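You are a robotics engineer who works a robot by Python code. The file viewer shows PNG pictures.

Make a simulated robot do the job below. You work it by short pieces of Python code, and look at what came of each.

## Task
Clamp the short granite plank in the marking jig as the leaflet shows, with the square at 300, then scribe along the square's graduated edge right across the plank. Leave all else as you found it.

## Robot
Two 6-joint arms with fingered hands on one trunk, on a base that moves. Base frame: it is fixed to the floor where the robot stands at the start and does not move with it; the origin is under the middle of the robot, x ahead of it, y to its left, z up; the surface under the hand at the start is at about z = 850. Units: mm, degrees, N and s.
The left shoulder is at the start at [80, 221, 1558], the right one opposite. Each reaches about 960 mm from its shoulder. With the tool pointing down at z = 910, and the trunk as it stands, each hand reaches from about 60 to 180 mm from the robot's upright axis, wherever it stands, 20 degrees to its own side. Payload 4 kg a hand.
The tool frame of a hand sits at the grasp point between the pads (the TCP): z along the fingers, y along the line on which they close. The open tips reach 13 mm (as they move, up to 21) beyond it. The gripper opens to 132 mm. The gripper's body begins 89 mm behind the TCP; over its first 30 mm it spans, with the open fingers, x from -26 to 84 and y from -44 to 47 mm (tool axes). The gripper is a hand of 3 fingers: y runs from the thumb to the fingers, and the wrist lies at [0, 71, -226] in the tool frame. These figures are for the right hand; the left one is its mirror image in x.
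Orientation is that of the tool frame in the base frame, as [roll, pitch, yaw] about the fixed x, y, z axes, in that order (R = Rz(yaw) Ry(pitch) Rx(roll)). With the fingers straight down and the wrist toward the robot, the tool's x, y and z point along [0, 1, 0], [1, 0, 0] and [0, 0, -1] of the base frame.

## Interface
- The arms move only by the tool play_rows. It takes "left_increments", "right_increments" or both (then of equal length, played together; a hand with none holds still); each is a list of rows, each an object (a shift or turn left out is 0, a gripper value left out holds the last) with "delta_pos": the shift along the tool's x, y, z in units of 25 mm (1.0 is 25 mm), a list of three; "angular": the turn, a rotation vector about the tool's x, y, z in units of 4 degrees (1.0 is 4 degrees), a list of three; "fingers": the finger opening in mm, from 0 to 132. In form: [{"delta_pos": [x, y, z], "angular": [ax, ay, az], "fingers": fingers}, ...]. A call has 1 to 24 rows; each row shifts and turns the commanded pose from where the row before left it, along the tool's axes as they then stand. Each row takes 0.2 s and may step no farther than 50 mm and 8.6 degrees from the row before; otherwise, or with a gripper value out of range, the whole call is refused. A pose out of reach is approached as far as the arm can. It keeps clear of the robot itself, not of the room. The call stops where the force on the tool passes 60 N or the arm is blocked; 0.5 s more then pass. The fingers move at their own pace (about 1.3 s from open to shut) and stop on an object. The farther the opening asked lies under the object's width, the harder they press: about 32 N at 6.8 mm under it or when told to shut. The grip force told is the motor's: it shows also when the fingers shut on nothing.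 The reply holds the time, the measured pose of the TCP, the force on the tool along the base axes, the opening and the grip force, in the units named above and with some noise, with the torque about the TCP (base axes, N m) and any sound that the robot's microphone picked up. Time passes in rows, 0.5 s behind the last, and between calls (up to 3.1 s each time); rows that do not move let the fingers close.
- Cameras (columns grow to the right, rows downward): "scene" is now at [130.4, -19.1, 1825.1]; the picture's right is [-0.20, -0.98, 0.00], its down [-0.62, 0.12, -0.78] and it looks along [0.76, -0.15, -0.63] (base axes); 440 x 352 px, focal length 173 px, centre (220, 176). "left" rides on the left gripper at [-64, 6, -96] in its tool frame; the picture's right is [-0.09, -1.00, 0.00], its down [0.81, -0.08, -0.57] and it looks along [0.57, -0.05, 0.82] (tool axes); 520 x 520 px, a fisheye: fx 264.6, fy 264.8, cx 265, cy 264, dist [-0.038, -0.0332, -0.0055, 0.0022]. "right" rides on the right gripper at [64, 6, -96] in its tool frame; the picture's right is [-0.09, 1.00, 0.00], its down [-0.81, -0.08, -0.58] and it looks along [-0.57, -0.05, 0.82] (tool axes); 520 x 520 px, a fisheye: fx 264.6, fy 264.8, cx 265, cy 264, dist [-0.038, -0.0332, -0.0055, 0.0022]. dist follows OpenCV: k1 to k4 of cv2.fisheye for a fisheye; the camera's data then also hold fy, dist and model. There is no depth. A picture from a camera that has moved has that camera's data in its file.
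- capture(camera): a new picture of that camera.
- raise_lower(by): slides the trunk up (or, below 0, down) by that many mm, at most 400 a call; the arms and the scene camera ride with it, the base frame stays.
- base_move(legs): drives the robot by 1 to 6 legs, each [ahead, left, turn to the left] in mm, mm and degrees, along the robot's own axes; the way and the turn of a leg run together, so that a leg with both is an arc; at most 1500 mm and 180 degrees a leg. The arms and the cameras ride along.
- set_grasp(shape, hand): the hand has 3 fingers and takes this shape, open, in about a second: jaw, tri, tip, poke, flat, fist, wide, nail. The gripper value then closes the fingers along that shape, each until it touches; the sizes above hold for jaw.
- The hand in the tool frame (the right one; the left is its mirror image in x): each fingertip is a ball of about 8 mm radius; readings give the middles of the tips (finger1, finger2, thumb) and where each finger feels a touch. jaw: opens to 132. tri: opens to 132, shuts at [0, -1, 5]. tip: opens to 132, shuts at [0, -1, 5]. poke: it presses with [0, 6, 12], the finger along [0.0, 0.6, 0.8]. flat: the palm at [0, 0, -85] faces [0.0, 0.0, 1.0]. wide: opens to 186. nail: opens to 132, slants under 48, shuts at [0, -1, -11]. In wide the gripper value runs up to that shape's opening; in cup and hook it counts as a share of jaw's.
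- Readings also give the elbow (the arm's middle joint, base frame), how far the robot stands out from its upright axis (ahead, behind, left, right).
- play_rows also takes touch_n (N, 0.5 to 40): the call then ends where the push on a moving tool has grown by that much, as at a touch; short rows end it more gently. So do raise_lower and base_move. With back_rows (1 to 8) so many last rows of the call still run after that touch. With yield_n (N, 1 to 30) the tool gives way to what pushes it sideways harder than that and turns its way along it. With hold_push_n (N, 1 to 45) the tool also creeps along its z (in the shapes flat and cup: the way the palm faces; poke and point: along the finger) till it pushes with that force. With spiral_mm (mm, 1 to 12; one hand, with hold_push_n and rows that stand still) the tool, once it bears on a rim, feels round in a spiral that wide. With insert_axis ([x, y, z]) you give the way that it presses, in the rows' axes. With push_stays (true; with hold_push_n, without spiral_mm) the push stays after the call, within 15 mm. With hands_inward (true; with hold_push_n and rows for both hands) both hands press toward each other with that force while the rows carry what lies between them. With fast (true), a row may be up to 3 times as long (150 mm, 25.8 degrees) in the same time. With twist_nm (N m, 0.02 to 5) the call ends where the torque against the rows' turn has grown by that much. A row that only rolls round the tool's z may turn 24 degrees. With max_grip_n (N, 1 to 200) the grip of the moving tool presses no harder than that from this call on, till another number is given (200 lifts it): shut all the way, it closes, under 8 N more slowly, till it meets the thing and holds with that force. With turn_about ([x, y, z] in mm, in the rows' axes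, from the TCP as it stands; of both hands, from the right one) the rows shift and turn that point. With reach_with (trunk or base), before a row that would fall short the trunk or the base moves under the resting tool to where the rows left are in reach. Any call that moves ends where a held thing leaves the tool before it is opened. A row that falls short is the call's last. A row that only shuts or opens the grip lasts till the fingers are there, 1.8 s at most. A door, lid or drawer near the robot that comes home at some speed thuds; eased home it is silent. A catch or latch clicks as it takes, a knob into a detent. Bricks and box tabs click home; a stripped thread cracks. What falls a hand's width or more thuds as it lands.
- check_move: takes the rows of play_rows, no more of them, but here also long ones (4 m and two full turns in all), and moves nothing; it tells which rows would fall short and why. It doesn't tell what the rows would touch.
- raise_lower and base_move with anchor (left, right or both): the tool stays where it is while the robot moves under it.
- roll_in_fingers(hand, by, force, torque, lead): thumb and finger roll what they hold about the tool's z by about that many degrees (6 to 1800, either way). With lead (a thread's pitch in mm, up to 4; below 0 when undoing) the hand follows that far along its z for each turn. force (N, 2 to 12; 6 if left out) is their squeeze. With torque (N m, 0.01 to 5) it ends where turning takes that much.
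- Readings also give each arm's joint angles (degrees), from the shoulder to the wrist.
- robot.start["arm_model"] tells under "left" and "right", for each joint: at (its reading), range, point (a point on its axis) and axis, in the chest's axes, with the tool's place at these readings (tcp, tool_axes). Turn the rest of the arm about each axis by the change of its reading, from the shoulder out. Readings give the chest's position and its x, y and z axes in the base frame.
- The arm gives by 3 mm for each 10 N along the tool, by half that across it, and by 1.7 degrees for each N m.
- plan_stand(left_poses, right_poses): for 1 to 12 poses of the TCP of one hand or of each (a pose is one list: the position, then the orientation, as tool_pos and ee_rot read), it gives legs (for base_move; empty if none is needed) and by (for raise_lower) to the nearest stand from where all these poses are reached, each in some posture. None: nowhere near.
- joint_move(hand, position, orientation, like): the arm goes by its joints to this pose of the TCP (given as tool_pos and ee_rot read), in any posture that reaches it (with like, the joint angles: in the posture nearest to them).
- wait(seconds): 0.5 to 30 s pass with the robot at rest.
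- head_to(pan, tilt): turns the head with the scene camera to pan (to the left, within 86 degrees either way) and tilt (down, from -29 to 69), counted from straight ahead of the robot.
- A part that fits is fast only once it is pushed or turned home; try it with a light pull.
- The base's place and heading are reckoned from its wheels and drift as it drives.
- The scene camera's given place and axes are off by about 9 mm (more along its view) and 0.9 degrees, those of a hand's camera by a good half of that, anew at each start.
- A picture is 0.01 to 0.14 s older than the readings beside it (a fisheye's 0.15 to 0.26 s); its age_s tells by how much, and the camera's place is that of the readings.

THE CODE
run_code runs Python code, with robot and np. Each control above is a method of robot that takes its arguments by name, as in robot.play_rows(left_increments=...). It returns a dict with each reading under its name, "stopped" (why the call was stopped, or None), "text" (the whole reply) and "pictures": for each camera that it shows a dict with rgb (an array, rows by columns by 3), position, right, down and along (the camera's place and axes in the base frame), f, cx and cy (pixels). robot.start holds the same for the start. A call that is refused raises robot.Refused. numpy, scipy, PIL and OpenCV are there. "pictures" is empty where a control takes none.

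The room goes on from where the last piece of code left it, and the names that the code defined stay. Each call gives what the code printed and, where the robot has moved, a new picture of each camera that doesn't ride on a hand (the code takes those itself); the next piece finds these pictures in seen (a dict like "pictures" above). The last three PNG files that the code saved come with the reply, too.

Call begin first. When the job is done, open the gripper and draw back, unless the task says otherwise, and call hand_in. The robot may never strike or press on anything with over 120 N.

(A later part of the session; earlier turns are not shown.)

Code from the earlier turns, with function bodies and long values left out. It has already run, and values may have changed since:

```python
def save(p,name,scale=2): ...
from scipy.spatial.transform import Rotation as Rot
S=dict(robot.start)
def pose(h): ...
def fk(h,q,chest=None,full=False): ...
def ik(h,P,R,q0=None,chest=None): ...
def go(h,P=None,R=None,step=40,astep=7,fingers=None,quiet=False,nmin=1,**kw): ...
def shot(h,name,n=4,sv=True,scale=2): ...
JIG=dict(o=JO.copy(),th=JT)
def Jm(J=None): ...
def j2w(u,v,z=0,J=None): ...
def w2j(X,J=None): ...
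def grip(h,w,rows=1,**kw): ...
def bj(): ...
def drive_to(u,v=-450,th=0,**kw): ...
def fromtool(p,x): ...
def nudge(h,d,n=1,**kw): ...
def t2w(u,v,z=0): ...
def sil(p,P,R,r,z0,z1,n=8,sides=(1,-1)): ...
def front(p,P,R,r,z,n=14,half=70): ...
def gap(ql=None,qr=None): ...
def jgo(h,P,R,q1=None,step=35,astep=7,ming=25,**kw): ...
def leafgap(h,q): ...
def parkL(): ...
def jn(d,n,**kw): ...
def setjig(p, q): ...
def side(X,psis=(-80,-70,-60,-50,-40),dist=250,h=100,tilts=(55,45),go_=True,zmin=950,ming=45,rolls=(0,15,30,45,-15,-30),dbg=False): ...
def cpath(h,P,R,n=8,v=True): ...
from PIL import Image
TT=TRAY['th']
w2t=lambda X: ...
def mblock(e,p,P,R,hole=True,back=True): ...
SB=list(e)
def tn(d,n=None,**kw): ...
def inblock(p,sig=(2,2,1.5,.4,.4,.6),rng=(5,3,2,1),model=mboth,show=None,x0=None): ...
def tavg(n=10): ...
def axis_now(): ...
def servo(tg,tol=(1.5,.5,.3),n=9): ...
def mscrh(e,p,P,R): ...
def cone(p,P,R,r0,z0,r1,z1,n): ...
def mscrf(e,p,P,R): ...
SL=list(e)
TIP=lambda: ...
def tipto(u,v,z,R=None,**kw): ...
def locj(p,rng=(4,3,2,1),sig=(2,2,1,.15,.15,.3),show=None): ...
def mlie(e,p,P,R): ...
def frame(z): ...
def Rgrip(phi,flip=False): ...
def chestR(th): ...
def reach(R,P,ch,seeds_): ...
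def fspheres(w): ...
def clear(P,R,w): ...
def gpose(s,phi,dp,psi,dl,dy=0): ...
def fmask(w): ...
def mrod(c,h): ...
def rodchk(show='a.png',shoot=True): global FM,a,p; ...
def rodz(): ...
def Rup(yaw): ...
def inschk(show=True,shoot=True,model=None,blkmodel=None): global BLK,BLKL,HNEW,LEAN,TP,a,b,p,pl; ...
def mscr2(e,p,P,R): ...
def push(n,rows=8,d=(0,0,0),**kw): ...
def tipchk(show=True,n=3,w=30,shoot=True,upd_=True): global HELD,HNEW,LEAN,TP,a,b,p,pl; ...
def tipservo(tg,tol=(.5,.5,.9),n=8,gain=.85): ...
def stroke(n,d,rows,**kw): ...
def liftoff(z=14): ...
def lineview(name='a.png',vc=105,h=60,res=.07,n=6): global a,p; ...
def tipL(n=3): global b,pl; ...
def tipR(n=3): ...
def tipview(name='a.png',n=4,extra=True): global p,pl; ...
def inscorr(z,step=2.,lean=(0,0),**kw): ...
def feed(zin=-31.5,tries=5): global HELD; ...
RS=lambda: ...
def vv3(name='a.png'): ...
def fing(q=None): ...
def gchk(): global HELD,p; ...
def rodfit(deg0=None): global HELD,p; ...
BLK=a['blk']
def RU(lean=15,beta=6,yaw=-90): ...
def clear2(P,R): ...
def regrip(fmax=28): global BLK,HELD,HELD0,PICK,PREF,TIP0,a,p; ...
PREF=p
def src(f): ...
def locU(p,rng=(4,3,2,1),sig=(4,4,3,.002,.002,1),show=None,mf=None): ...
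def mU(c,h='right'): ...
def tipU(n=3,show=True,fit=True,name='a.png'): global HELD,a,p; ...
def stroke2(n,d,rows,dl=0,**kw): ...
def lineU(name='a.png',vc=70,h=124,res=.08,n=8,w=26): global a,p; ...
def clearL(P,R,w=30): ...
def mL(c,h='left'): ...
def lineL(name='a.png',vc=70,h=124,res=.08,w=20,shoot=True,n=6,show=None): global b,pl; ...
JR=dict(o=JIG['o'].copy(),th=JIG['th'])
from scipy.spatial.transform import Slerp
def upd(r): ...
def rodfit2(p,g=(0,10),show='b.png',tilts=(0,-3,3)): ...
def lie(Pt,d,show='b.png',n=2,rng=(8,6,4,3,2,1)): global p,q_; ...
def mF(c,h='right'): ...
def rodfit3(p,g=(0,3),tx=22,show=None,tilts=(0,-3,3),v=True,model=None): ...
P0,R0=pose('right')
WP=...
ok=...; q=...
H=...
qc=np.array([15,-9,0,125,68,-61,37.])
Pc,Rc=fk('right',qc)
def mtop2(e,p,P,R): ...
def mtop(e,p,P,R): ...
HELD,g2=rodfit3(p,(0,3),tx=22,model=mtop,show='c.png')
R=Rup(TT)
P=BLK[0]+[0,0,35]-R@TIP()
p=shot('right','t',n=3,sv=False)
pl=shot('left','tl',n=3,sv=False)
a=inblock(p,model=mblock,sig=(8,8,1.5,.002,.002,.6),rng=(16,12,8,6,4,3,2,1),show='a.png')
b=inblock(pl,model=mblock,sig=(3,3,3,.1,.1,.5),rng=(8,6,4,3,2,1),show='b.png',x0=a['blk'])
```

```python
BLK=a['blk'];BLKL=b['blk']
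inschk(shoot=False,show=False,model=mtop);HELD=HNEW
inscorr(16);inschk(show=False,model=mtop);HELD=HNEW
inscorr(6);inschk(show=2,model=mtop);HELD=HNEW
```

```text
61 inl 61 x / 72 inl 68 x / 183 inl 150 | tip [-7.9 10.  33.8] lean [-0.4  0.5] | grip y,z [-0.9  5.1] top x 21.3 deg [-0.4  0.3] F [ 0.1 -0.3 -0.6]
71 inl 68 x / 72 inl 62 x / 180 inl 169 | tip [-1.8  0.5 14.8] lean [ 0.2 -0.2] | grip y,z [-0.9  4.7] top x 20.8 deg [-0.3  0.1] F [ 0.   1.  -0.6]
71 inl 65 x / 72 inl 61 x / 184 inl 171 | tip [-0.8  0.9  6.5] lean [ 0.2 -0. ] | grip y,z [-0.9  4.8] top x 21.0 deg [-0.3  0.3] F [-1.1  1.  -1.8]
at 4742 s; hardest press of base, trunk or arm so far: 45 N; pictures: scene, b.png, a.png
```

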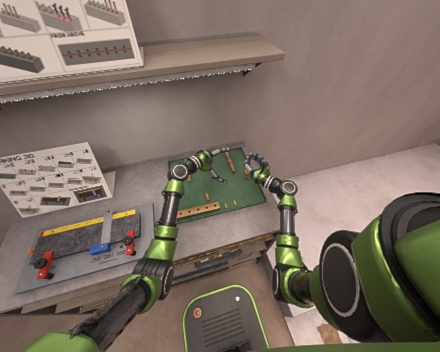

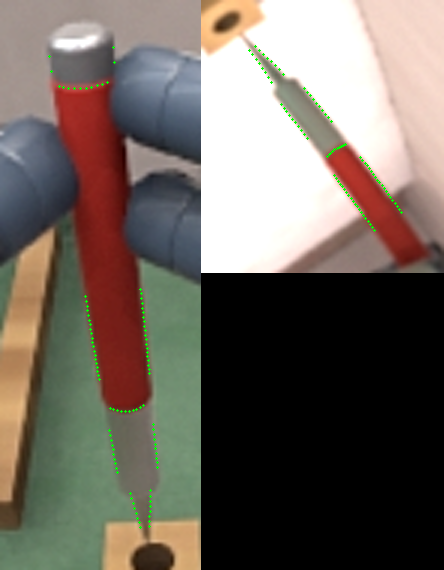

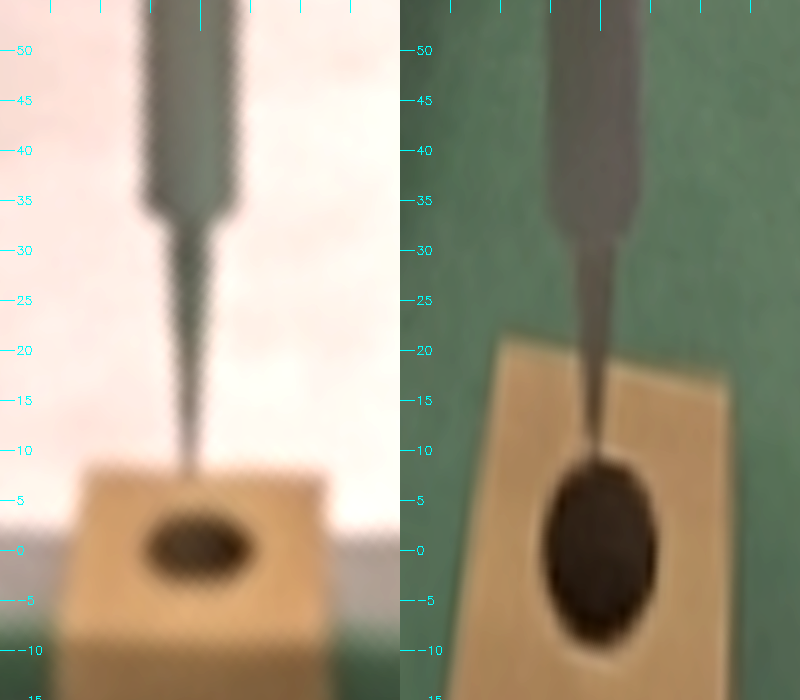

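```python
mscr2_old=mscr2;mscr2=mtop2
inscorr(-21,step=2.5);inschk(model=mtop2,show=False);HELD=HNEW
ok=feed();print(ok,S['right_touch'],S['right_fingertips'])
inschk(model=mtop2);HELD=HNEW
```

```text
70 inl 65 x / 72 inl 66 x / 154 inl 142 | tip [  1.3  -0.6 -20.9] lean [0.2 0.5] | grip y,z [-0.9  5.3] top x 21.0 deg [-0.3  0.8] F [-0.5 -0.7 -0.6]
71 inl 69 x / 72 inl 67 x / 154 inl 142 | tip [ -0.9  -0.1 -26. ] lean [0.1 0.7] | grip y,z [-0.9  5.6] top x 20.9 deg [-0.3  1. ] F [-0.1  1.3 -0.9]
71 inl 67 x / 72 inl 67 x / 154 inl 143 | tip [ -0.4  -1.1 -26.1] lean [0.1 0.7] | grip y,z [-1.   5.7] top x 20.8 deg [-0.4  1. ] F [-0.2  0.1 -1.5]
71 inl 68 x / 72 inl 65 x / 154 inl 137 | tip [  0.4   0.2 -24.9] lean [0.  0.7] | grip y,z [-0.9  5.5] top x 20.9 deg [-0.4  1. ] F [ 1.   0.9 -0.6]
71 inl 58 x / 72 inl 64 x / 152 inl 123 | tip [  0.7  -1.2 -35.5] lean [-0.1  1.4] | grip y,z [-1.   6.3] top x 20.5 deg [-0.5  1.8] F [ 0.4  0.6 -1. ]
True [[10.3, 4.1, 5.1], [-11.8, 3.9, 4.9], [-0.7, -5.2, 3.8]] [[11.6, 10.2, 5.3], [-11.9, 9.4, 4.1], [0.1, -11.2, 4.2]]
71 inl 60 x / 72 inl 62 x / 151 inl 123 | tip [  0.7  -1.1 -35.5] lean [-0.1  1.4] | grip y,z [-1.   6.2] top x 20.6 deg [-0.5  1.7] F [-0.1 -0.7 -1.4]
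at 4768 s; hardest press of base, trunk or arm so far: 45 N; pictures: scene, a.png
```

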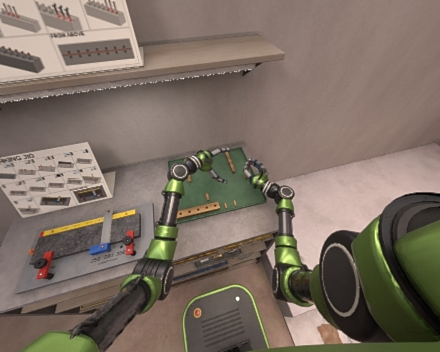

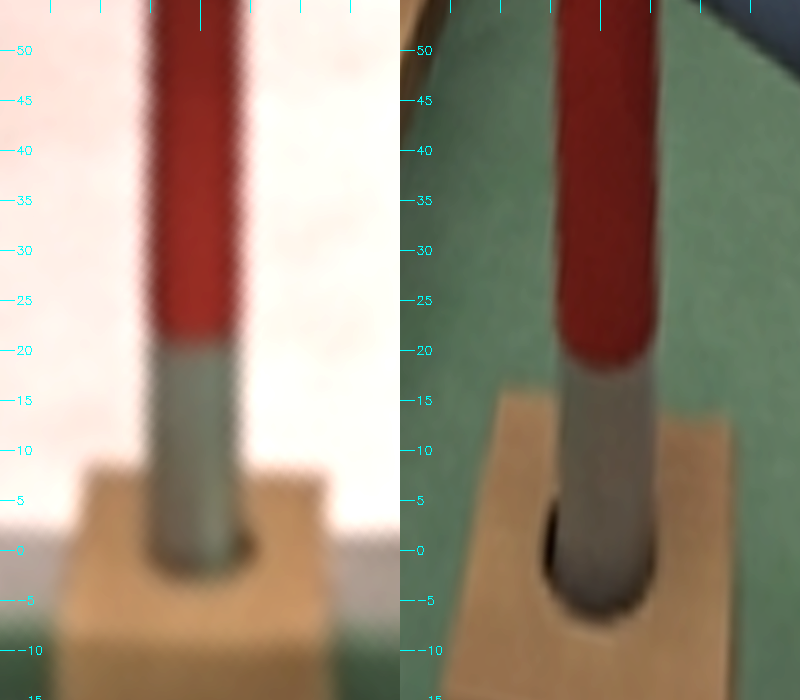

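```python
mscr2=mscr2_old
r=nudge('right',BLK[1]@np.array([-.3,.5,-47-TP[2]]),8,quiet=True,touch_n=2);tavg(3)
grip('right',30,2,quiet=True);tn([0,0,-20],4);p=shot('right','t',n=2)
regrip(20)
save(p,'b.png')
```

```text
touch [[11.3, 4.4, 4.7], [-12.5, 4.0, 4.8], [-0.4, -5.2, 3.9]] 3 
tips  [[11.6, 10.2, 5.3], [-11.9, 9.4, 4.1], [0.1, -11.2, 4.2]] 
F [-0.07 -0.17 -0.47 -0.01  0.02  0.03] w 4.4
fit n 149 inl 130 x [-0.07 -0.97  1.63 -0.46 -0.51  0.48] [ 1.86 -0.6  22.55]
[ 0.9  -0.64  4.14]
[ 0.12 -0.22  3.75]
[ 0.38 -0.75  3.54]
touch [[12.0, 6.0, 5.1], [-11.0, 5.0, 4.8], [-0.3, -3.9, 4.8]] 5 
tips  [[11.5, 11.9, 5.3], [-11.7, 11.9, 4.6], [-0.7, -11.2, 3.9]] 
F [ 0.18 -0.1   0.04  0.   -0.    0.01] w 4.6
top [55.48  1.35  4.31] at grip [0.   0.42 4.47] lean y,z deg [ 0.95 -0.17]
touch [[11.8, 5.1, 5.0], [-11.2, 4.6, 5.0], [-0.1, -4.1, 4.6]] 5 
tips  [[11.5, 11.2, 4.8], [-11.7, 11.9, 4.6], [-0.7, -11.2, 3.9]] 
F [ 0.56 -0.1  -0.04  0.01 -0.    0.  ] w 4.5
69 inl 62 x / 65 inl 51 x / 110 inl 107 | tip [ -0.1  -0.4 -52.3] lean [0.8 0.9] | grip y,z [0.3 4.9] top x 55.1 deg [0.6 0.7] F [-0.6  0.5 -0.4]
touch [[12.0, 5.3, 4.9], [-11.6, 5.2, 4.8], [0.3, -3.7, 4.3]] 5 
tips  [[11.7, 10.6, 4.6], [-11.7, 11.9, 4.6], [0.0, -10.9, 4.5]] 
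F [ 0.   -0.56 -0.26 -0.01  0.    0.01] w 4.4
68 inl 59 x / 66 inl 53 x / 107 inl 101 | tip [  0.4   0.1 -52.3] lean [0.3 0.4] | grip y,z [0.2 4.7] top x 55.1 deg [0.2 0.2] F [-0.1  0.3 -0.2]
at 4805 s; hardest press of base, trunk or arm so far: 45 N; pictures: scene, t.png, b.png
```

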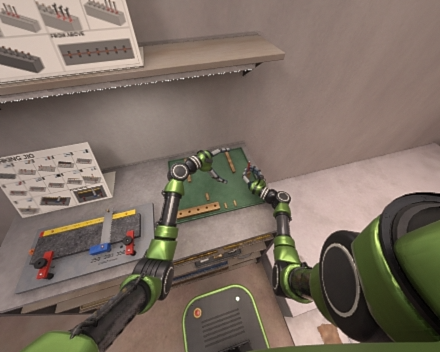

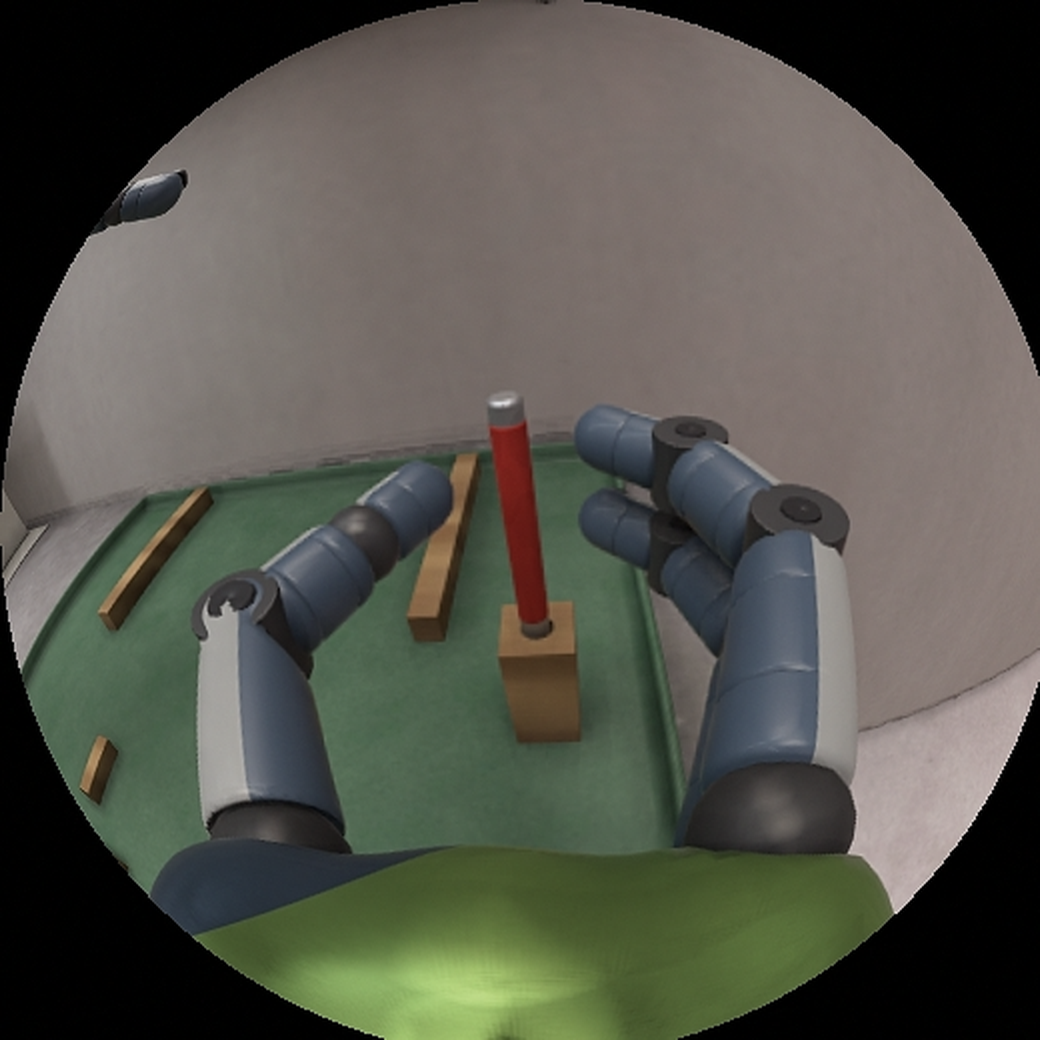

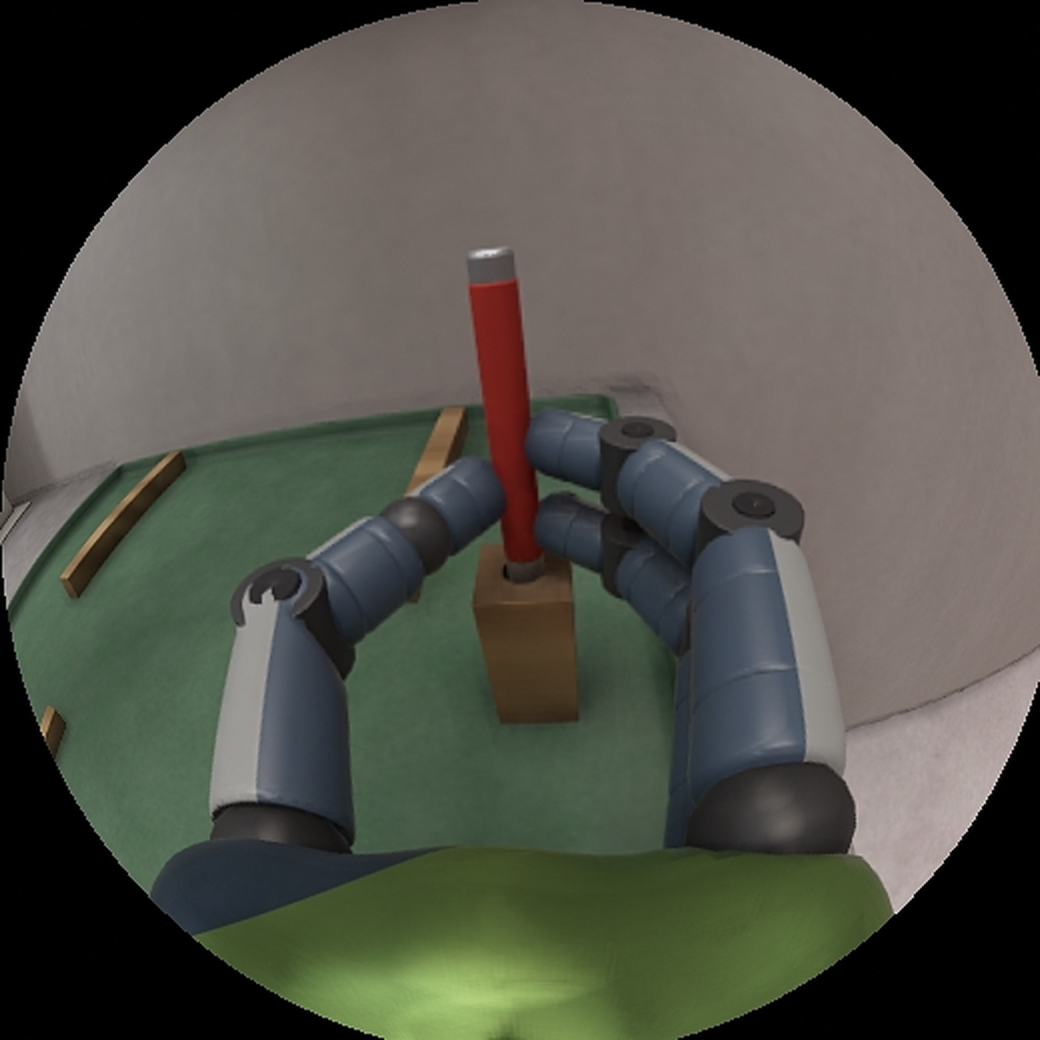

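```python
tavg(12)
p=shot('right','t',n=5,sv=False);H,g2=rodfit3(p,(0,3),tx=55.5,model=mscrh);H,g2=rodfit3(PREF,(0,3),tx=55.5,model=mscrh)
Image.fromarray(np.hstack([fing(PREF),fing(p)])).save('a.png')
```

```text
touch [[11.9, 5.2, 5.0], [-11.7, 5.0, 4.9], [0.0, -5.0, 4.0]] 12 
tips  [[11.7, 10.6, 4.6], [-12.2, 10.2, 5.3], [0.0, -10.9, 4.5]] 
F [-0.06  0.06  0.01 -0.02  0.   -0.  ] w 4.3
  inl 64 grip [0.1 4.2] top x 55.4 deg [ 0.6 -0.5] tip [698.4 213.8 -15.1] top [700.2 212.9 118.6] touch [[12.1, 4.7, 4.8], [-11.0, 5.7, 5.5], [-0.6, -4.3, 4.1]]
  inl 67 grip [0.1 2.8] top x 55.7 deg [2.4 0.5] tip [688.1 222.4  65.7] top [692.8 223.8 199.3] touch [[12.1, 4.7, 4.8], [-11.0, 5.7, 5.5], [-0.6, -4.3, 4.1]]
at 4813 s; hardest press of base, trunk or arm so far: 45 N; pictures: scene, a.png
```

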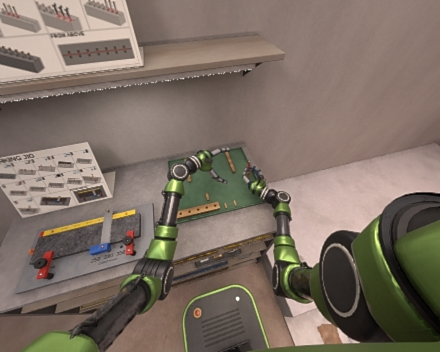

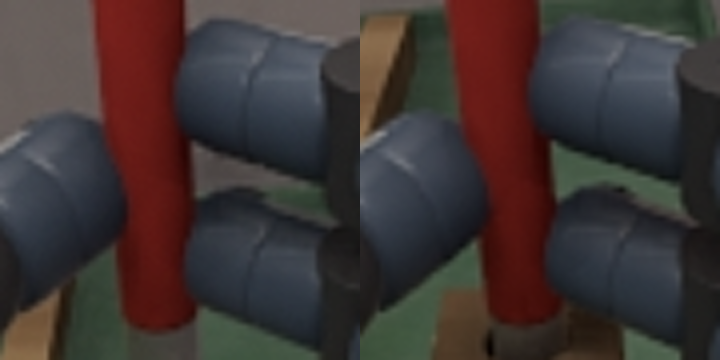

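```python
grip('right',20,2,quiet=True)
PICK=servo([0.3,-0.5,2.5],tol=(1.2,.55,.2),n=25)
grip('right',0,3,max_grip_n=6,quiet=True);tavg(5)
p=shot('right','t',n=3,sv=False);H,g2=rodfit3(p,(0,3),tx=55.5,model=mscrh)
for f in (12,20):
    grip('right',0,3,max_grip_n=f,quiet=True)
tavg(10)
p=shot('right','t',n=5,sv=False);HELD,g2=rodfit3(p,(0,3),tx=55.5,model=mscrh)
Image.fromarray(np.hstack([fing(PREF),fing(p)])).save('a.png')
```

```text
[ 0.39 -0.5   3.6 ]
[ 0.48 -0.37  2.34]
touch [[11.9, 5.9, 5.0], [-11.0, 5.7, 4.8], [0.2, -4.0, 4.8]] 5 
tips  [[12.3, 11.6, 5.6], [-12.1, 11.9, 5.9], [0.1, -10.7, 4.6]] 
F [ 0.18  0.26  0.16 -0.   -0.01 -0.  ] w 4.6
  inl 64 grip [0.7 2.9] top x 55.5 deg [ 0.5 -0.7] tip [699.1 214.8 -15.5] top [700.7 213.5 118.2] touch [[11.7, 5.0, 5.1], [-11.8, 5.4, 5.2], [0.3, -3.1, 4.9]]
touch [[11.8, 6.1, 5.4], [-10.9, 4.8, 4.0], [-0.1, -3.9, 3.8]] 10 
tips  [[12.5, 11.4, 5.5], [-11.9, 10.1, 4.6], [0.2, -10.1, 4.2]] 
F [-0.   -0.11  0.06 -0.   -0.   -0.01] w 5.1
  inl 63 grip [0.5 2.3] top x 55.4 deg [ 0.4 -0. ] tip [699.1 213.4 -15.6] top [700.5 213.6 118.1] touch [[12.1, 5.2, 3.9], [-12.1, 4.9, 4.3], [0.6, -3.9, 3.8]]
at 4833 s; hardest press of base, trunk or arm so far: 45 N; pictures: scene, a.png
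```

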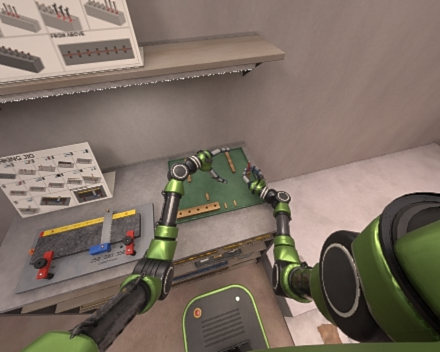

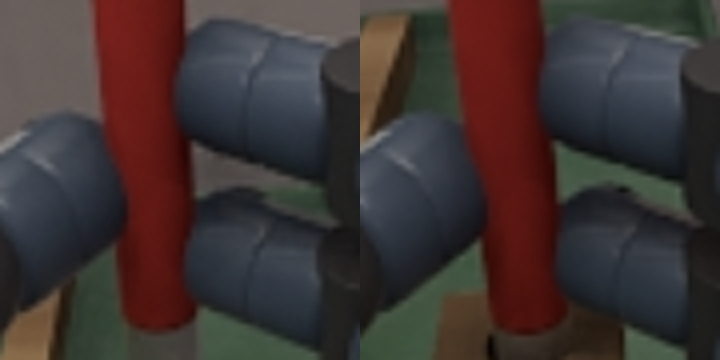

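```python
r=nudge('right',np.array([0,0,-1.]),4,quiet=True);r=push(7,12);print(S['right_force']);tavg(3)
r=nudge('right',np.array([0,0,25.]),10,quiet=True);r=nudge('right',np.array([0,0,60.]),12,quiet=True,touch_n=4);print(r['stopped'])
inschk(show=False);HELD=HNEW;tavg(5);HELD0=HELD;TIP0=TIP();print(TIP0);PREF2=p
parkL()
r=nudge('right',np.array([0,0,70.]),5,quiet=True)
qc=np.array([15,-9,0,125,68,-61,37.]);Pc,Rc=fk('right',qc);print(w2t(Pc),w2t(pose('right')[0]))
assert cpath('right',Pc,Rc,v=False);go('right',Pc,Rc,step=12,astep=3,quiet=True)
drive_to(382,-510);drive_to(-280,-500);print(bj());rodfit(0)
p=shot('right','t',n=3,sv=False)
a=locj(p,rng=(16,12,9,6,4,3,2,1),sig=(12,12,1.,.002,.002,1),show='b.png');J0=dict(o=JIG['o'].copy(),th=JIG['th']);setjig(p,a);print(a['nfeat'],JIG,Jm().T@(JIG['o']-J0['o']))
```

```text
[1.5, -0.7, 5.8]
touch [[10.9, 5.1, 4.1], [-12.1, 5.0, 4.0], [0.4, -4.5, 3.9]] 3 
tips  [[12.5, 11.4, 5.5], [-11.9, 10.1, 4.6], [0.2, -10.1, 4.2]] 
F [ 1.4  -0.47  7.2  -0.   -0.02  0.  ] w 5.0
None
71 inl 68 x / 72 inl 66 x / 177 inl 160 | tip [ 0.6  0.3 29.1] lean [0.4 0.2] | grip y,z [0.  3.8] top x 55.0 deg [0.2 0.1] F [-0.4 -0.1 -0.6]
touch [[12.2, 5.2, 5.2], [-12.0, 5.2, 5.0], [0.1, -5.0, 3.9]] 5 
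tips  [[11.8, 10.6, 4.5], [-12.1, 9.5, 4.4], [0.2, -10.1, 4.2]] 
F [ 0.06 -0.02 -0.52  0.01 -0.01  0.  ] w 4.6
[-78.66  -0.3    3.73]
park low 980 leaf 168
[633.16 139.94 242.41] [725.12 201.05 214.4 ]
base [ -52.6 -159.5   -8.5] stop None
base [ 55.8 464.7  -7.5] stop None
(array([-250.3 , -499.78]), np.float64(1.5702791515325174))
  inl 95 grip [0.1 1.8] top x 56.0 deg [0.5 0.4] tip [-31.1  90.1 164.8] touch [[12.4, 5.5, 5.1], [-11.4, 4.7, 4.1], [0.3, -4.9, 4.4]] F [-0.3  0.2 -0.8] T [0.01 0.01 0.03]
105 inl 83 {'o': array([509.72, 136.13, 871.56]), 'th': np.float64(-8.64310772909299)} [ 2.6   0.24 -1.75]
at 4869 s; hardest press of base, trunk or arm so far: 45 N; pictures: scene, b.png
```

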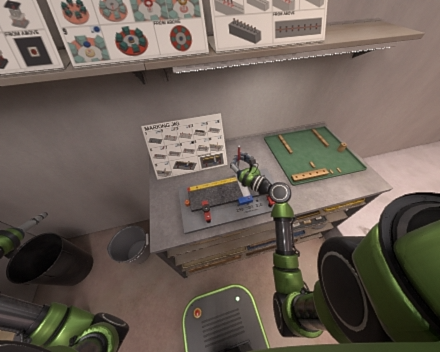

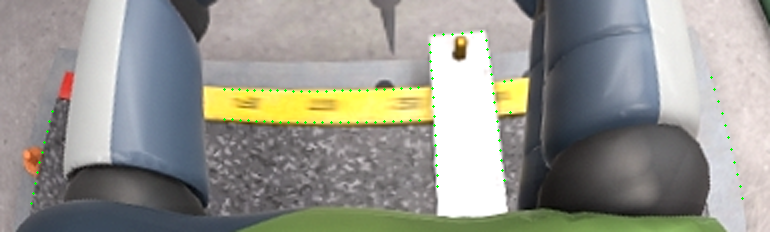

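```python
JIG['o']=np.r_[JIG['o'][:2],873.2]
R=RU(lean=17.5);P=j2w(22,90,140)-R@TIP();q1,e=ik('right',P,R,[-15,20,0,70,105,67,-15]);print(q1.round(),e)
for v in (122,60):
    Pv=j2w(19,v,33)-R@TIP();q,e=ik('right',Pv,R,q1);print(v,q.round(),round(e,1),min(clear2(w2j(Pv),Jm().T@R).values()),round(leafgap('right',q)))
jgo('right',P,R,q1,step=25,astep=5,quiet=True)
tipto(24,112,76,R=R,step=8)
p=shot('right','t',n=3,sv=False)
a=locU(p,rng=(14,10,7,5,3,2,1),sig=(8,8,2,.5,.5,.7),show='b.png');print(a['nfeat'],fromtool(a,TIP()),w2j(fromtool(p,TIP())))
setjig(p,a);JR=dict(o=JIG['o'].copy(),th=JIG['th']);print(JR)
TIPF=TIP().copy();print(TIPF)
t,tp=tipU(show=False,fit=False)
assert abs(t[2]-76)<5 and abs(t[0]-24)<6
jn([23-t[0],120-t[1],53-t[2]],8)
t,tp=tipU(fit=False)
```

```text
[-18.  19.   0.  90. 112.  76. -34.] 2.8133130375847224e-13
122 [-17.  23.   0.  66. 107.  69. -15.] 0.0 29 101
60 [-19.  13.   0.  81. 108.  72. -19.] 0.0 22 153
81 inl 78 [ 25.54 111.08  76.39] [ 22.54 111.69  76.72]
{'o': array([511.38, 140.11, 873.5 ]), 'th': np.float64(-8.960346330300581)}
[-77.73  -0.57   1.24]
78 inl 71 | tip [ 26.7 111.2  77.1] on plane [ 51.6 102.5] rigid(cam) [ 25.  111.3  77.6] rigid(arm) [ 26.1 110.8  76.5] 
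   rod 97 inl 81 grip [0.1 2.4] top x 55.7 deg [ 0.5 -0.4] tipdist 20.2 F [ 0.1 -0.3 -0.9] T [-0.03 -0.   -0.03] touch [[12.5, 5.1, 4.6], [-10.9, 5.1, 4.9], [-0.6, -4.8, 3.5]]
moved [np.float64(-3.7360568156626393), np.float64(8.750965482581151), np.float64(-24.084713119923748)]  at [ 30.94 142.18 126.1 ] F [ 0.43 -0.18  0.65] T [-0.    0.03 -0.01]
86 inl 83 | tip [ 23.3 120.5  50.9] on plane [ 32.2 117.4] rigid(cam) [ 21.9 120.8  51.3] rigid(arm) [ 23.8 119.5  52.1] 
   rod 97 inl 82 grip [0.1 2.5] top x 55.7 deg [ 0.3 -0.2] tipdist 20.2 F [ 0.1  0.2 -0.7] T [ 0.05 -0.01 -0.01] touch [[11.2, 5.1, 5.0], [-12.2, 4.4, 5.2], [-0.9, -4.6, 4.2]]
at 4886 s; hardest press of base, trunk or arm so far: 45 N; pictures: scene, b.png, a.png
```

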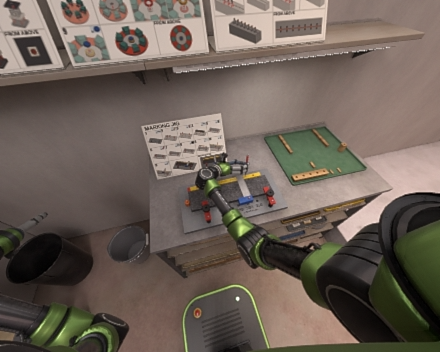

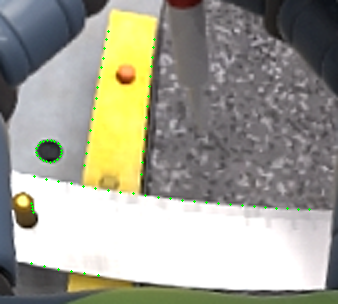

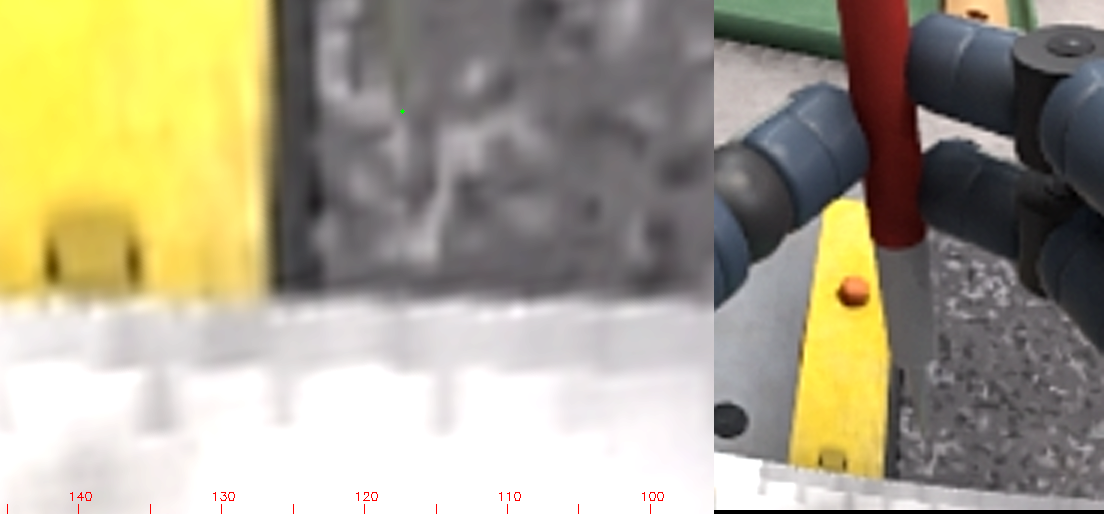

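```python
jn([21.8-t[0],120.8-t[1],42-t[2]],6)
t,tp=tipU(show=False,fit=False)
jn([20.8-t[0],121.2-t[1],36.4-t[2]],16,touch_n=1.0)
t,tp=tipU(fit=False)
```

```text
moved [np.float64(-1.5381481106345767), np.float64(0.27617670377890136), np.float64(-8.869700657941834)]  at [ 29.84 142.1  117.3 ] F [-0.39 -0.11 -0.3 ] T [ 0.01  0.02 -0.01]
83 inl 74 | tip [ 23.3 122.   42.6] on plane [ 27.  120.7] rigid(cam) [ 21.6 122.3  43. ] rigid(arm) [ 22.7 119.5  43.3] 
   rod 97 inl 81 grip [0.1 2.5] top x 55.7 deg [ 0.3 -0.4] tipdist 20.2 F [ 0.3 -0.8 -1.2] T [ 0.03 -0.01  0.01] touch [[11.5, 4.9, 5.2], [-11.8, 5.2, 5.0], [0.0, -5.0, 3.7]]
moved [np.float64(-2.4706125510837076), np.float64(-0.8499059036565484), np.float64(-6.169470672062552)]  at [ 28.07 144.66 110.7 ] F [-0.11  0.08 -0.65] T [-0.01 -0.01  0.01]
77 inl 65 | tip [ 20.4 122.9  35.4] on plane [ 19.7 123.2] rigid(cam) [ 18.6 123.1  35.9] rigid(arm) [ 21.  122.   36.7] 
   rod 99 inl 87 grip [0.1 2.5] top x 55.7 deg [ 0.4 -0.4] tipdist 20.2 F [ 0.1  0.  -0.3] T [ 0.01  0.01 -0.01] touch [[12.1, 4.8, 5.1], [-12.6, 5.2, 4.4], [-0.4, -4.7, 4.4]]
at 4896 s; hardest press of base, trunk or arm so far: 45 N; pictures: scene, a.png
```

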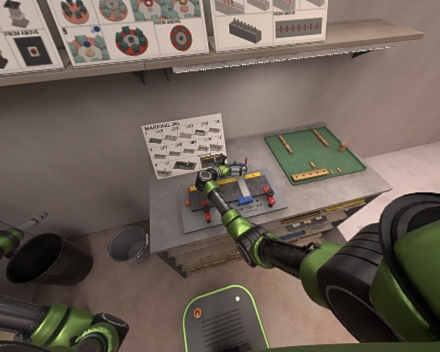

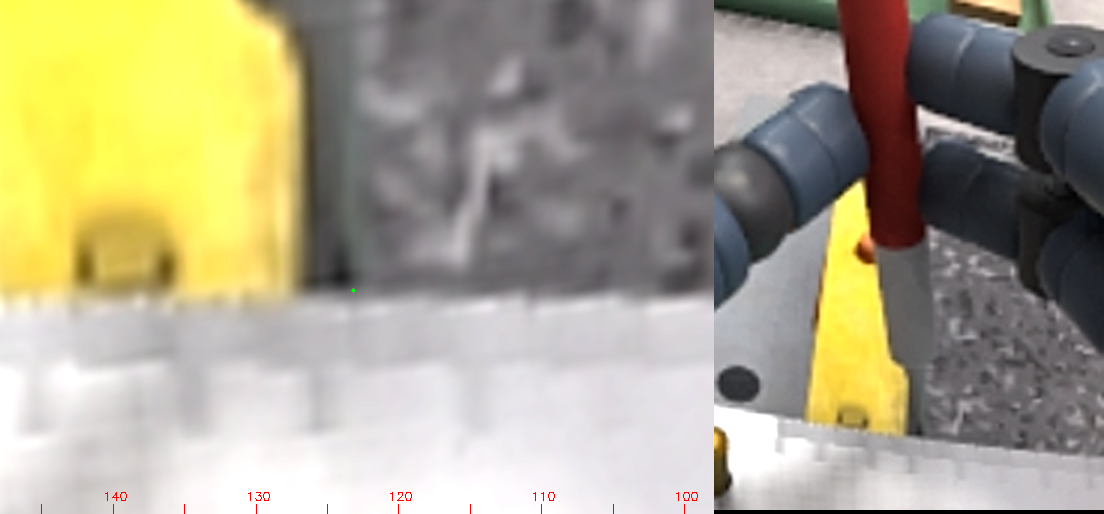

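```python
jn([-0.7,-1.5,0.2],4,touch_n=1.0)
t,tp=tipU(fit=False)
```

```text
moved [-0.7, -1.5, 0.2]  at [ 26.23 142.55 109.4 ] F [ 0.24  0.39 -0.3 ] T [-0.02  0.    0.02]
73 inl 68 | tip [ 18.9 120.9  35.2] on plane [ 18.1 121.3] rigid(cam) [ 17.7 120.9  35.6] rigid(arm) [ 19.1 119.9  35.4] 
   rod 99 inl 90 grip [0.1 2.5] top x 55.7 deg [ 0.6 -0. ] tipdist 20.2 F [-0.5 -0.3 -0.8] T [-0.01 -0.03 -0.02] touch [[11.9, 6.0, 4.9], [-11.2, 5.1, 5.0], [0.2, -4.4, 4.0]]
at 4899 s; hardest press of base, trunk or arm so far: 45 N; pictures: scene, a.png
```

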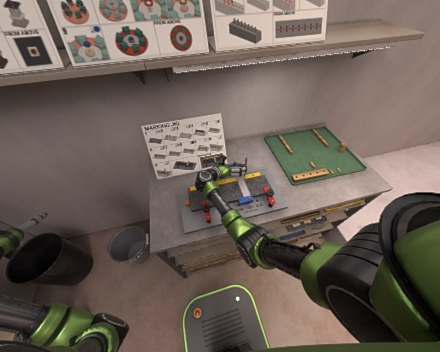

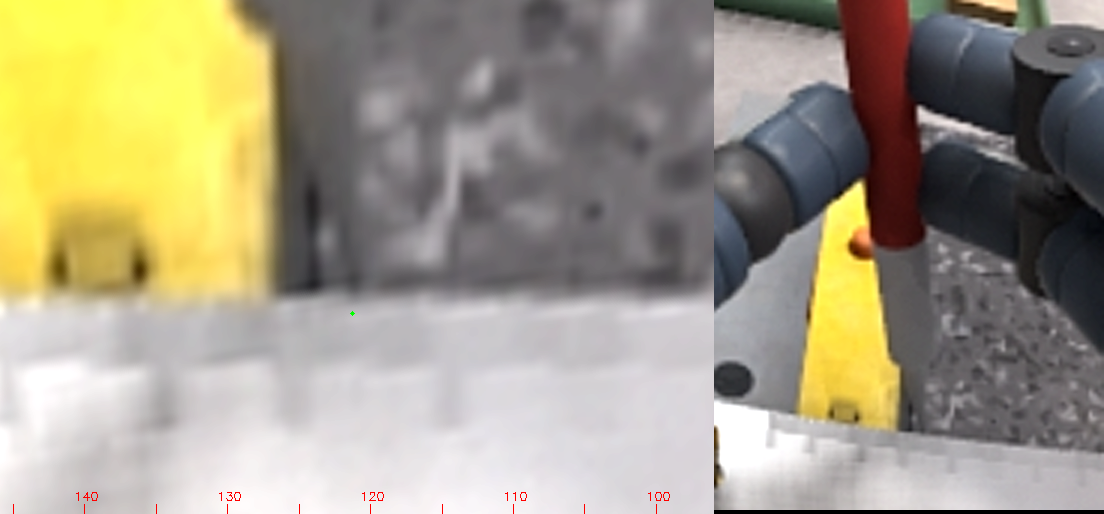

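```python
jn([0,0.3,-2.5],14,touch_n=1.1)
t,tp=tipU(n=2,fit=False)
```

```text
> stopped in row 12 (right hand): the force on the tool changed by as much as was asked; the commanded pose now lies on the row's line, as far along as the tool got
moved [0, 0.3, -2.5] stop at [ 26.98 141.65 107.5 ] F [0.05 0.31 0.2 ] T [-0.04 -0.01 -0.01]
74 inl 69 | tip [ 18.4 120.1  34.4] on plane [ 17.1 120.6] rigid(cam) [ 17.4 120.9  34.6] rigid(arm) [ 19.8 118.9  33.5] 
   rod 97 inl 88 grip [0.2 2.1] top x 55.7 deg [-0.1 -0.1] tipdist 18.2 F [-0.   0.1  1.5] T [-0.04  0.02  0.03] touch [[11.6, 5.3, 3.7], [-12.0, 5.4, 4.2], [0.1, -4.6, 4.3]]
at 4904 s; hardest press of base, trunk or arm so far: 45 N; pictures: scene, a.png
```

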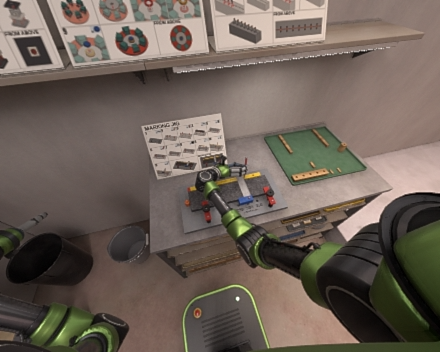

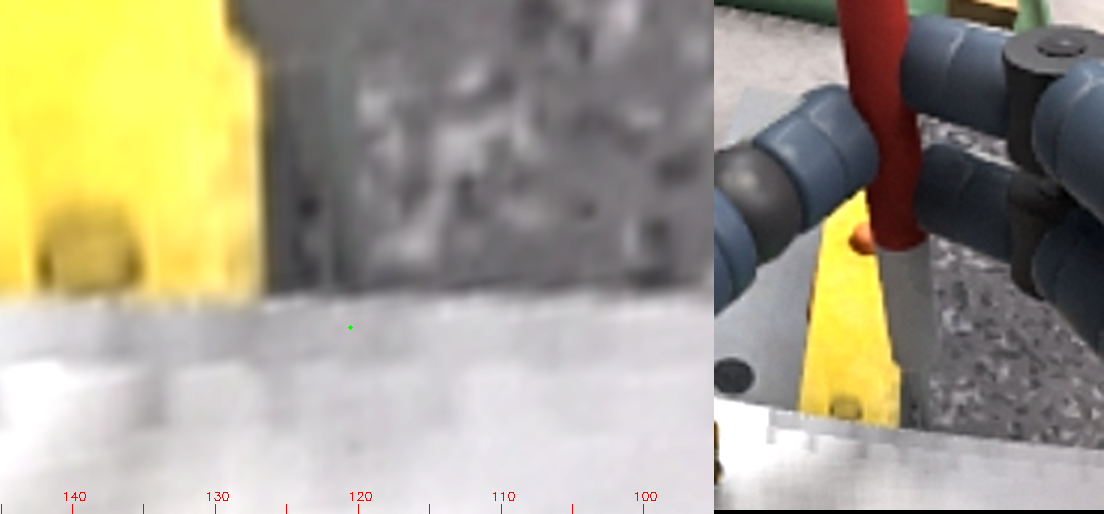

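```python
stroke(1.0,[0,1.4,0],8)
t,tp=tipU(n=2,fit=False)
```

```text
stroke 1.0 [0, 1.4, 0] None F [ 0.3 -0.4  0. ] T [-0.02 -0.02 -0.05] []
76 inl 71 | tip [ 18.6 121.9  34.3] on plane [ 17.2 122.4] rigid(cam) [ 17.8 122.8  34.3] rigid(arm) [ 19.7 122.2  34.1] 
   rod 94 inl 86 grip [0.  2.2] top x 55.8 deg [-0.2  0.1] tipdist 18.2 F [ 0.3 -0.4  2.2] T [-0.    0.02  0.02] touch [[11.0, 5.6, 3.4], [-11.9, 5.2, 3.5], [-0.5, -5.1, 4.6]]
at 4907 s; hardest press of base, trunk or arm so far: 45 N; pictures: scene, a.png
```

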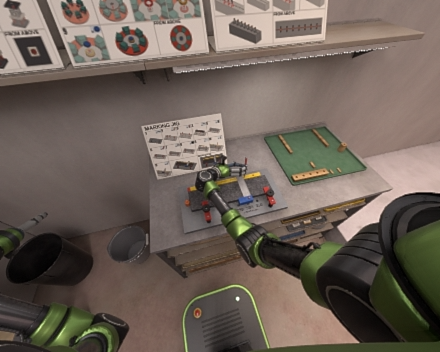

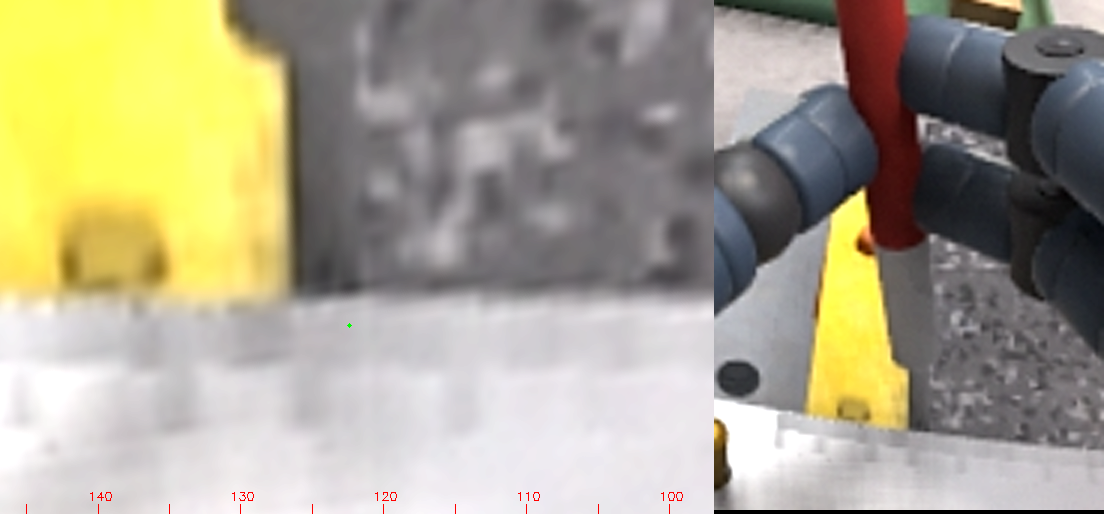

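```python
stroke(5.5,[0,-0.6,0],7)
stroke(5.5,[-0.4,-18,0],24)
t,tp=tipU(n=2,fit=False)
```

```text
stroke 5.5 [0, -0.6, 0] None F [-0.5  0.9  5. ] T [-0.08 -0.02  0.01] []
stroke 5.5 [-0.4, -18, 0] None F [0.7 1.9 4.1] T [ 0.06  0.01 -0.02] []
66 inl 66 | tip [ 18.6 107.9  34.8] on plane [ 17.6 108.3] rigid(cam) [ 18.7 105.5  35.2] rigid(arm) [ 20.  102.6  33.6] 
   rod 98 inl 85 grip [-0.3  2.2] top x 56.2 deg [2.  0.7] tipdist 18.0 F [1.  0.9 5.4] T [ 0.02  0.   -0.01] touch [[12.8, 5.6, 4.1], [-10.9, 4.1, 4.0], [0.3, -5.3, 4.0]]
at 4915 s; hardest press of base, trunk or arm so far: 45 N; pictures: scene, a.png
```

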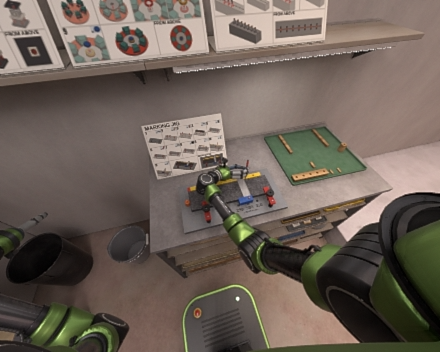

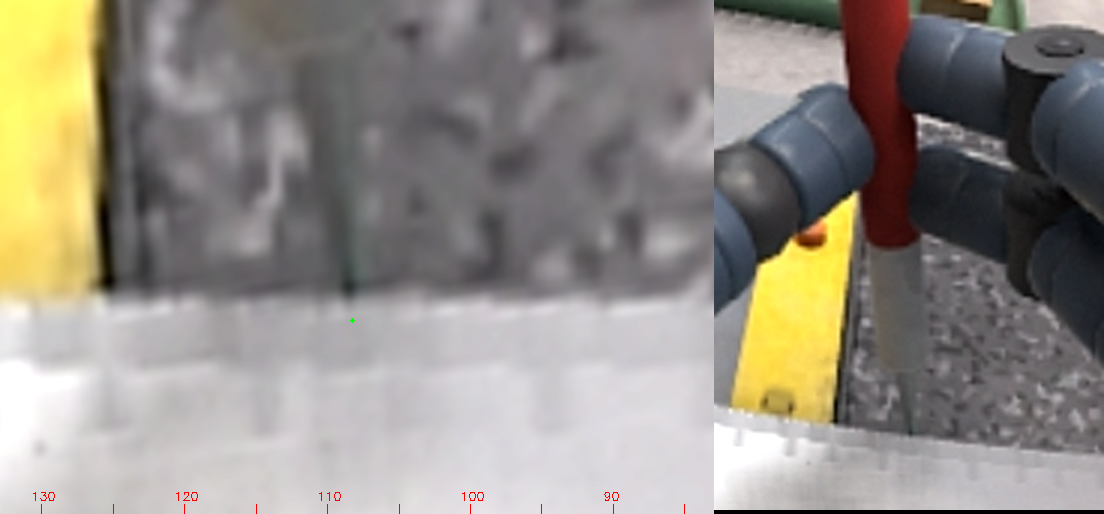

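```python
stroke(5.5,[-0.9,-22,0],24)
t,tp=tipU(n=2,fit=False)
```

```text
stroke 5.5 [-0.9, -22, 0] None F [0.7 2.7 6.1] T [0.07 0.   0.03] []
43 inl 43 | tip [19.2 86.7 33.8] on plane [17.4 87.2] rigid(cam) [19.7 83.3 34.2] rigid(arm) [19.7 82.4 35.1] 
   rod 97 inl 79 grip [-0.3  2.1] top x 56.3 deg [2.7 1. ] tipdist 18.0 F [0.7 2.1 5.4] T [0.08 0.   0.01] touch [[11.3, 4.6, 4.1], [-10.3, 4.6, 4.5], [0.2, -5.5, 4.4]]
at 4921 s; hardest press of base, trunk or arm so far: 45 N; pictures: scene, a.png
```

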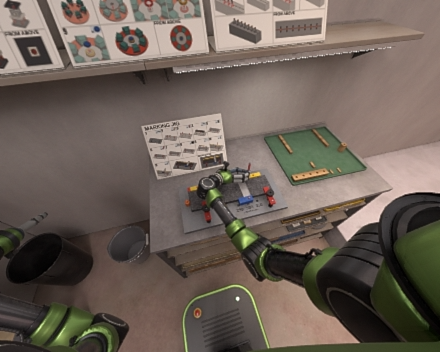

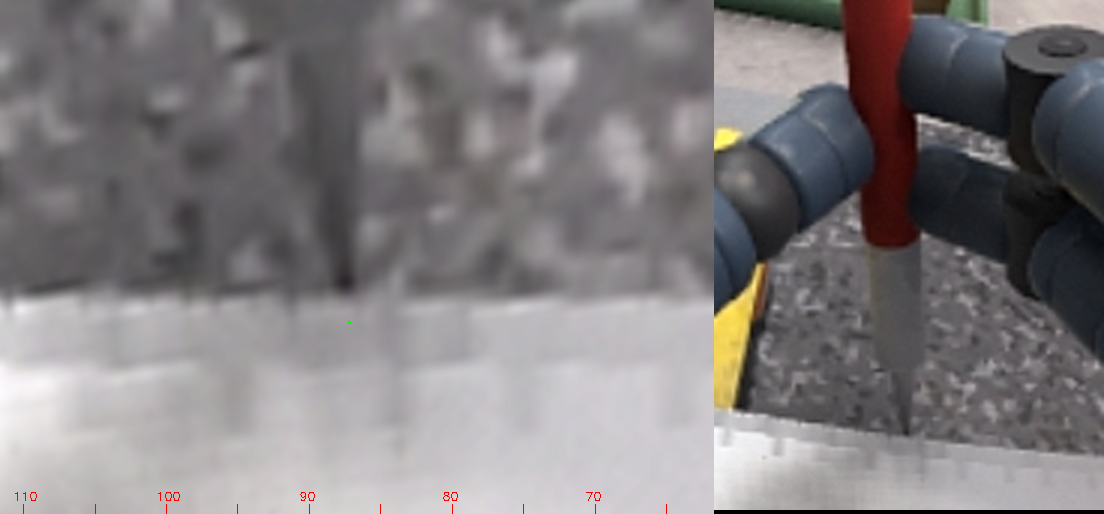

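```python
stroke(5.5,[-0.8,-26,0],24)
t,tp=tipU(n=2,fit=False)
```

```text
stroke 5.5 [-0.8, -26, 0] None F [0.8 2.7 6.8] T [ 0.07 -0.01  0.02] []
51 inl 49 | tip [18.5 58.7 34.5] on plane [17.2 59.2] rigid(cam) [18.7 57.9 34.2] rigid(arm) [19.6 57.8 33.4] 
   rod 99 inl 84 grip [0.2 2.3] top x 56.4 deg [1. 1.] tipdist 18.8 F [0.8 1.9 5.5] T [-0.01  0.01  0.01] touch [[11.6, 4.2, 3.8], [-11.1, 5.2, 4.0], [-0.4, -4.9, 4.1]]
at 4928 s; hardest press of base, trunk or arm so far: 45 N; pictures: scene, a.png
```

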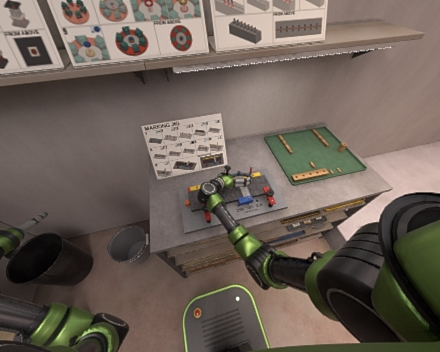

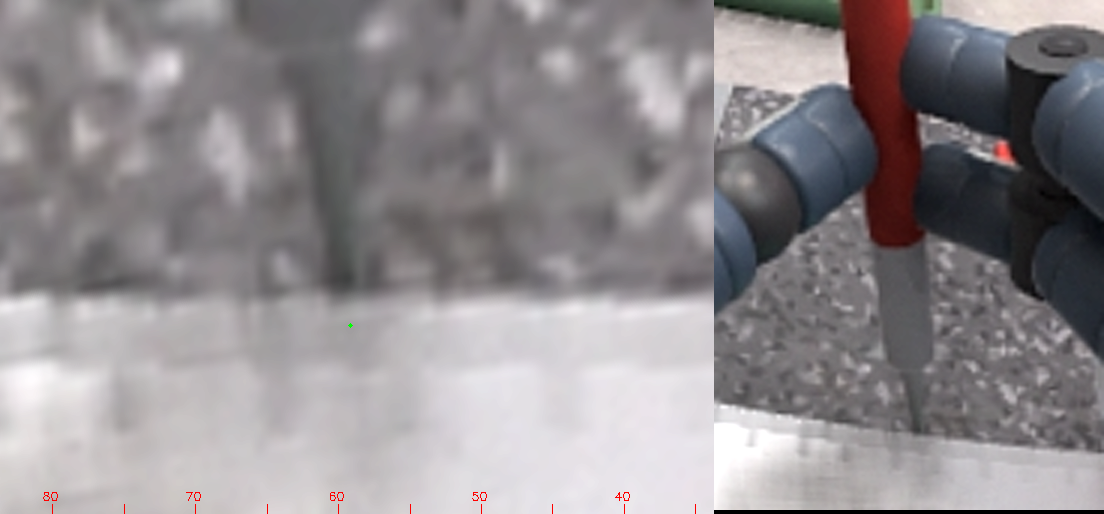

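```python
stroke(5.5,[-0.5,-17,0],18)
stroke(5.5,[-0.3,-16,0],18)
t,tp=tipU(n=2,fit=False)
```

```text
stroke 5.5 [-0.5, -17, 0] None F [1.8 3.2 7.1] T [ 0.11 -0.04  0.  ] []
stroke 5.5 [-0.3, -16, 0] None F [0.5 2.2 4.1] T [ 0.06 -0.01 -0.01] []
79 inl 73 | tip [18.6 26.7 34.4] on plane [17.3 27.1] rigid(cam) [18.8 24.1 34.4] rigid(arm) [20.1 22.5 32.3] 
   rod 100 inl 84 grip [0.2 2.1] top x 56.5 deg [2.4 0.8] tipdist 18.5 F [0.5 0.9 4.7] T [ 0.06 -0.03  0.05] touch [[12.6, 6.1, 4.5], [-10.7, 4.6, 3.7], [0.3, -5.2, 3.7]]
at 4936 s; hardest press of base, trunk or arm so far: 45 N; pictures: scene, a.png
```

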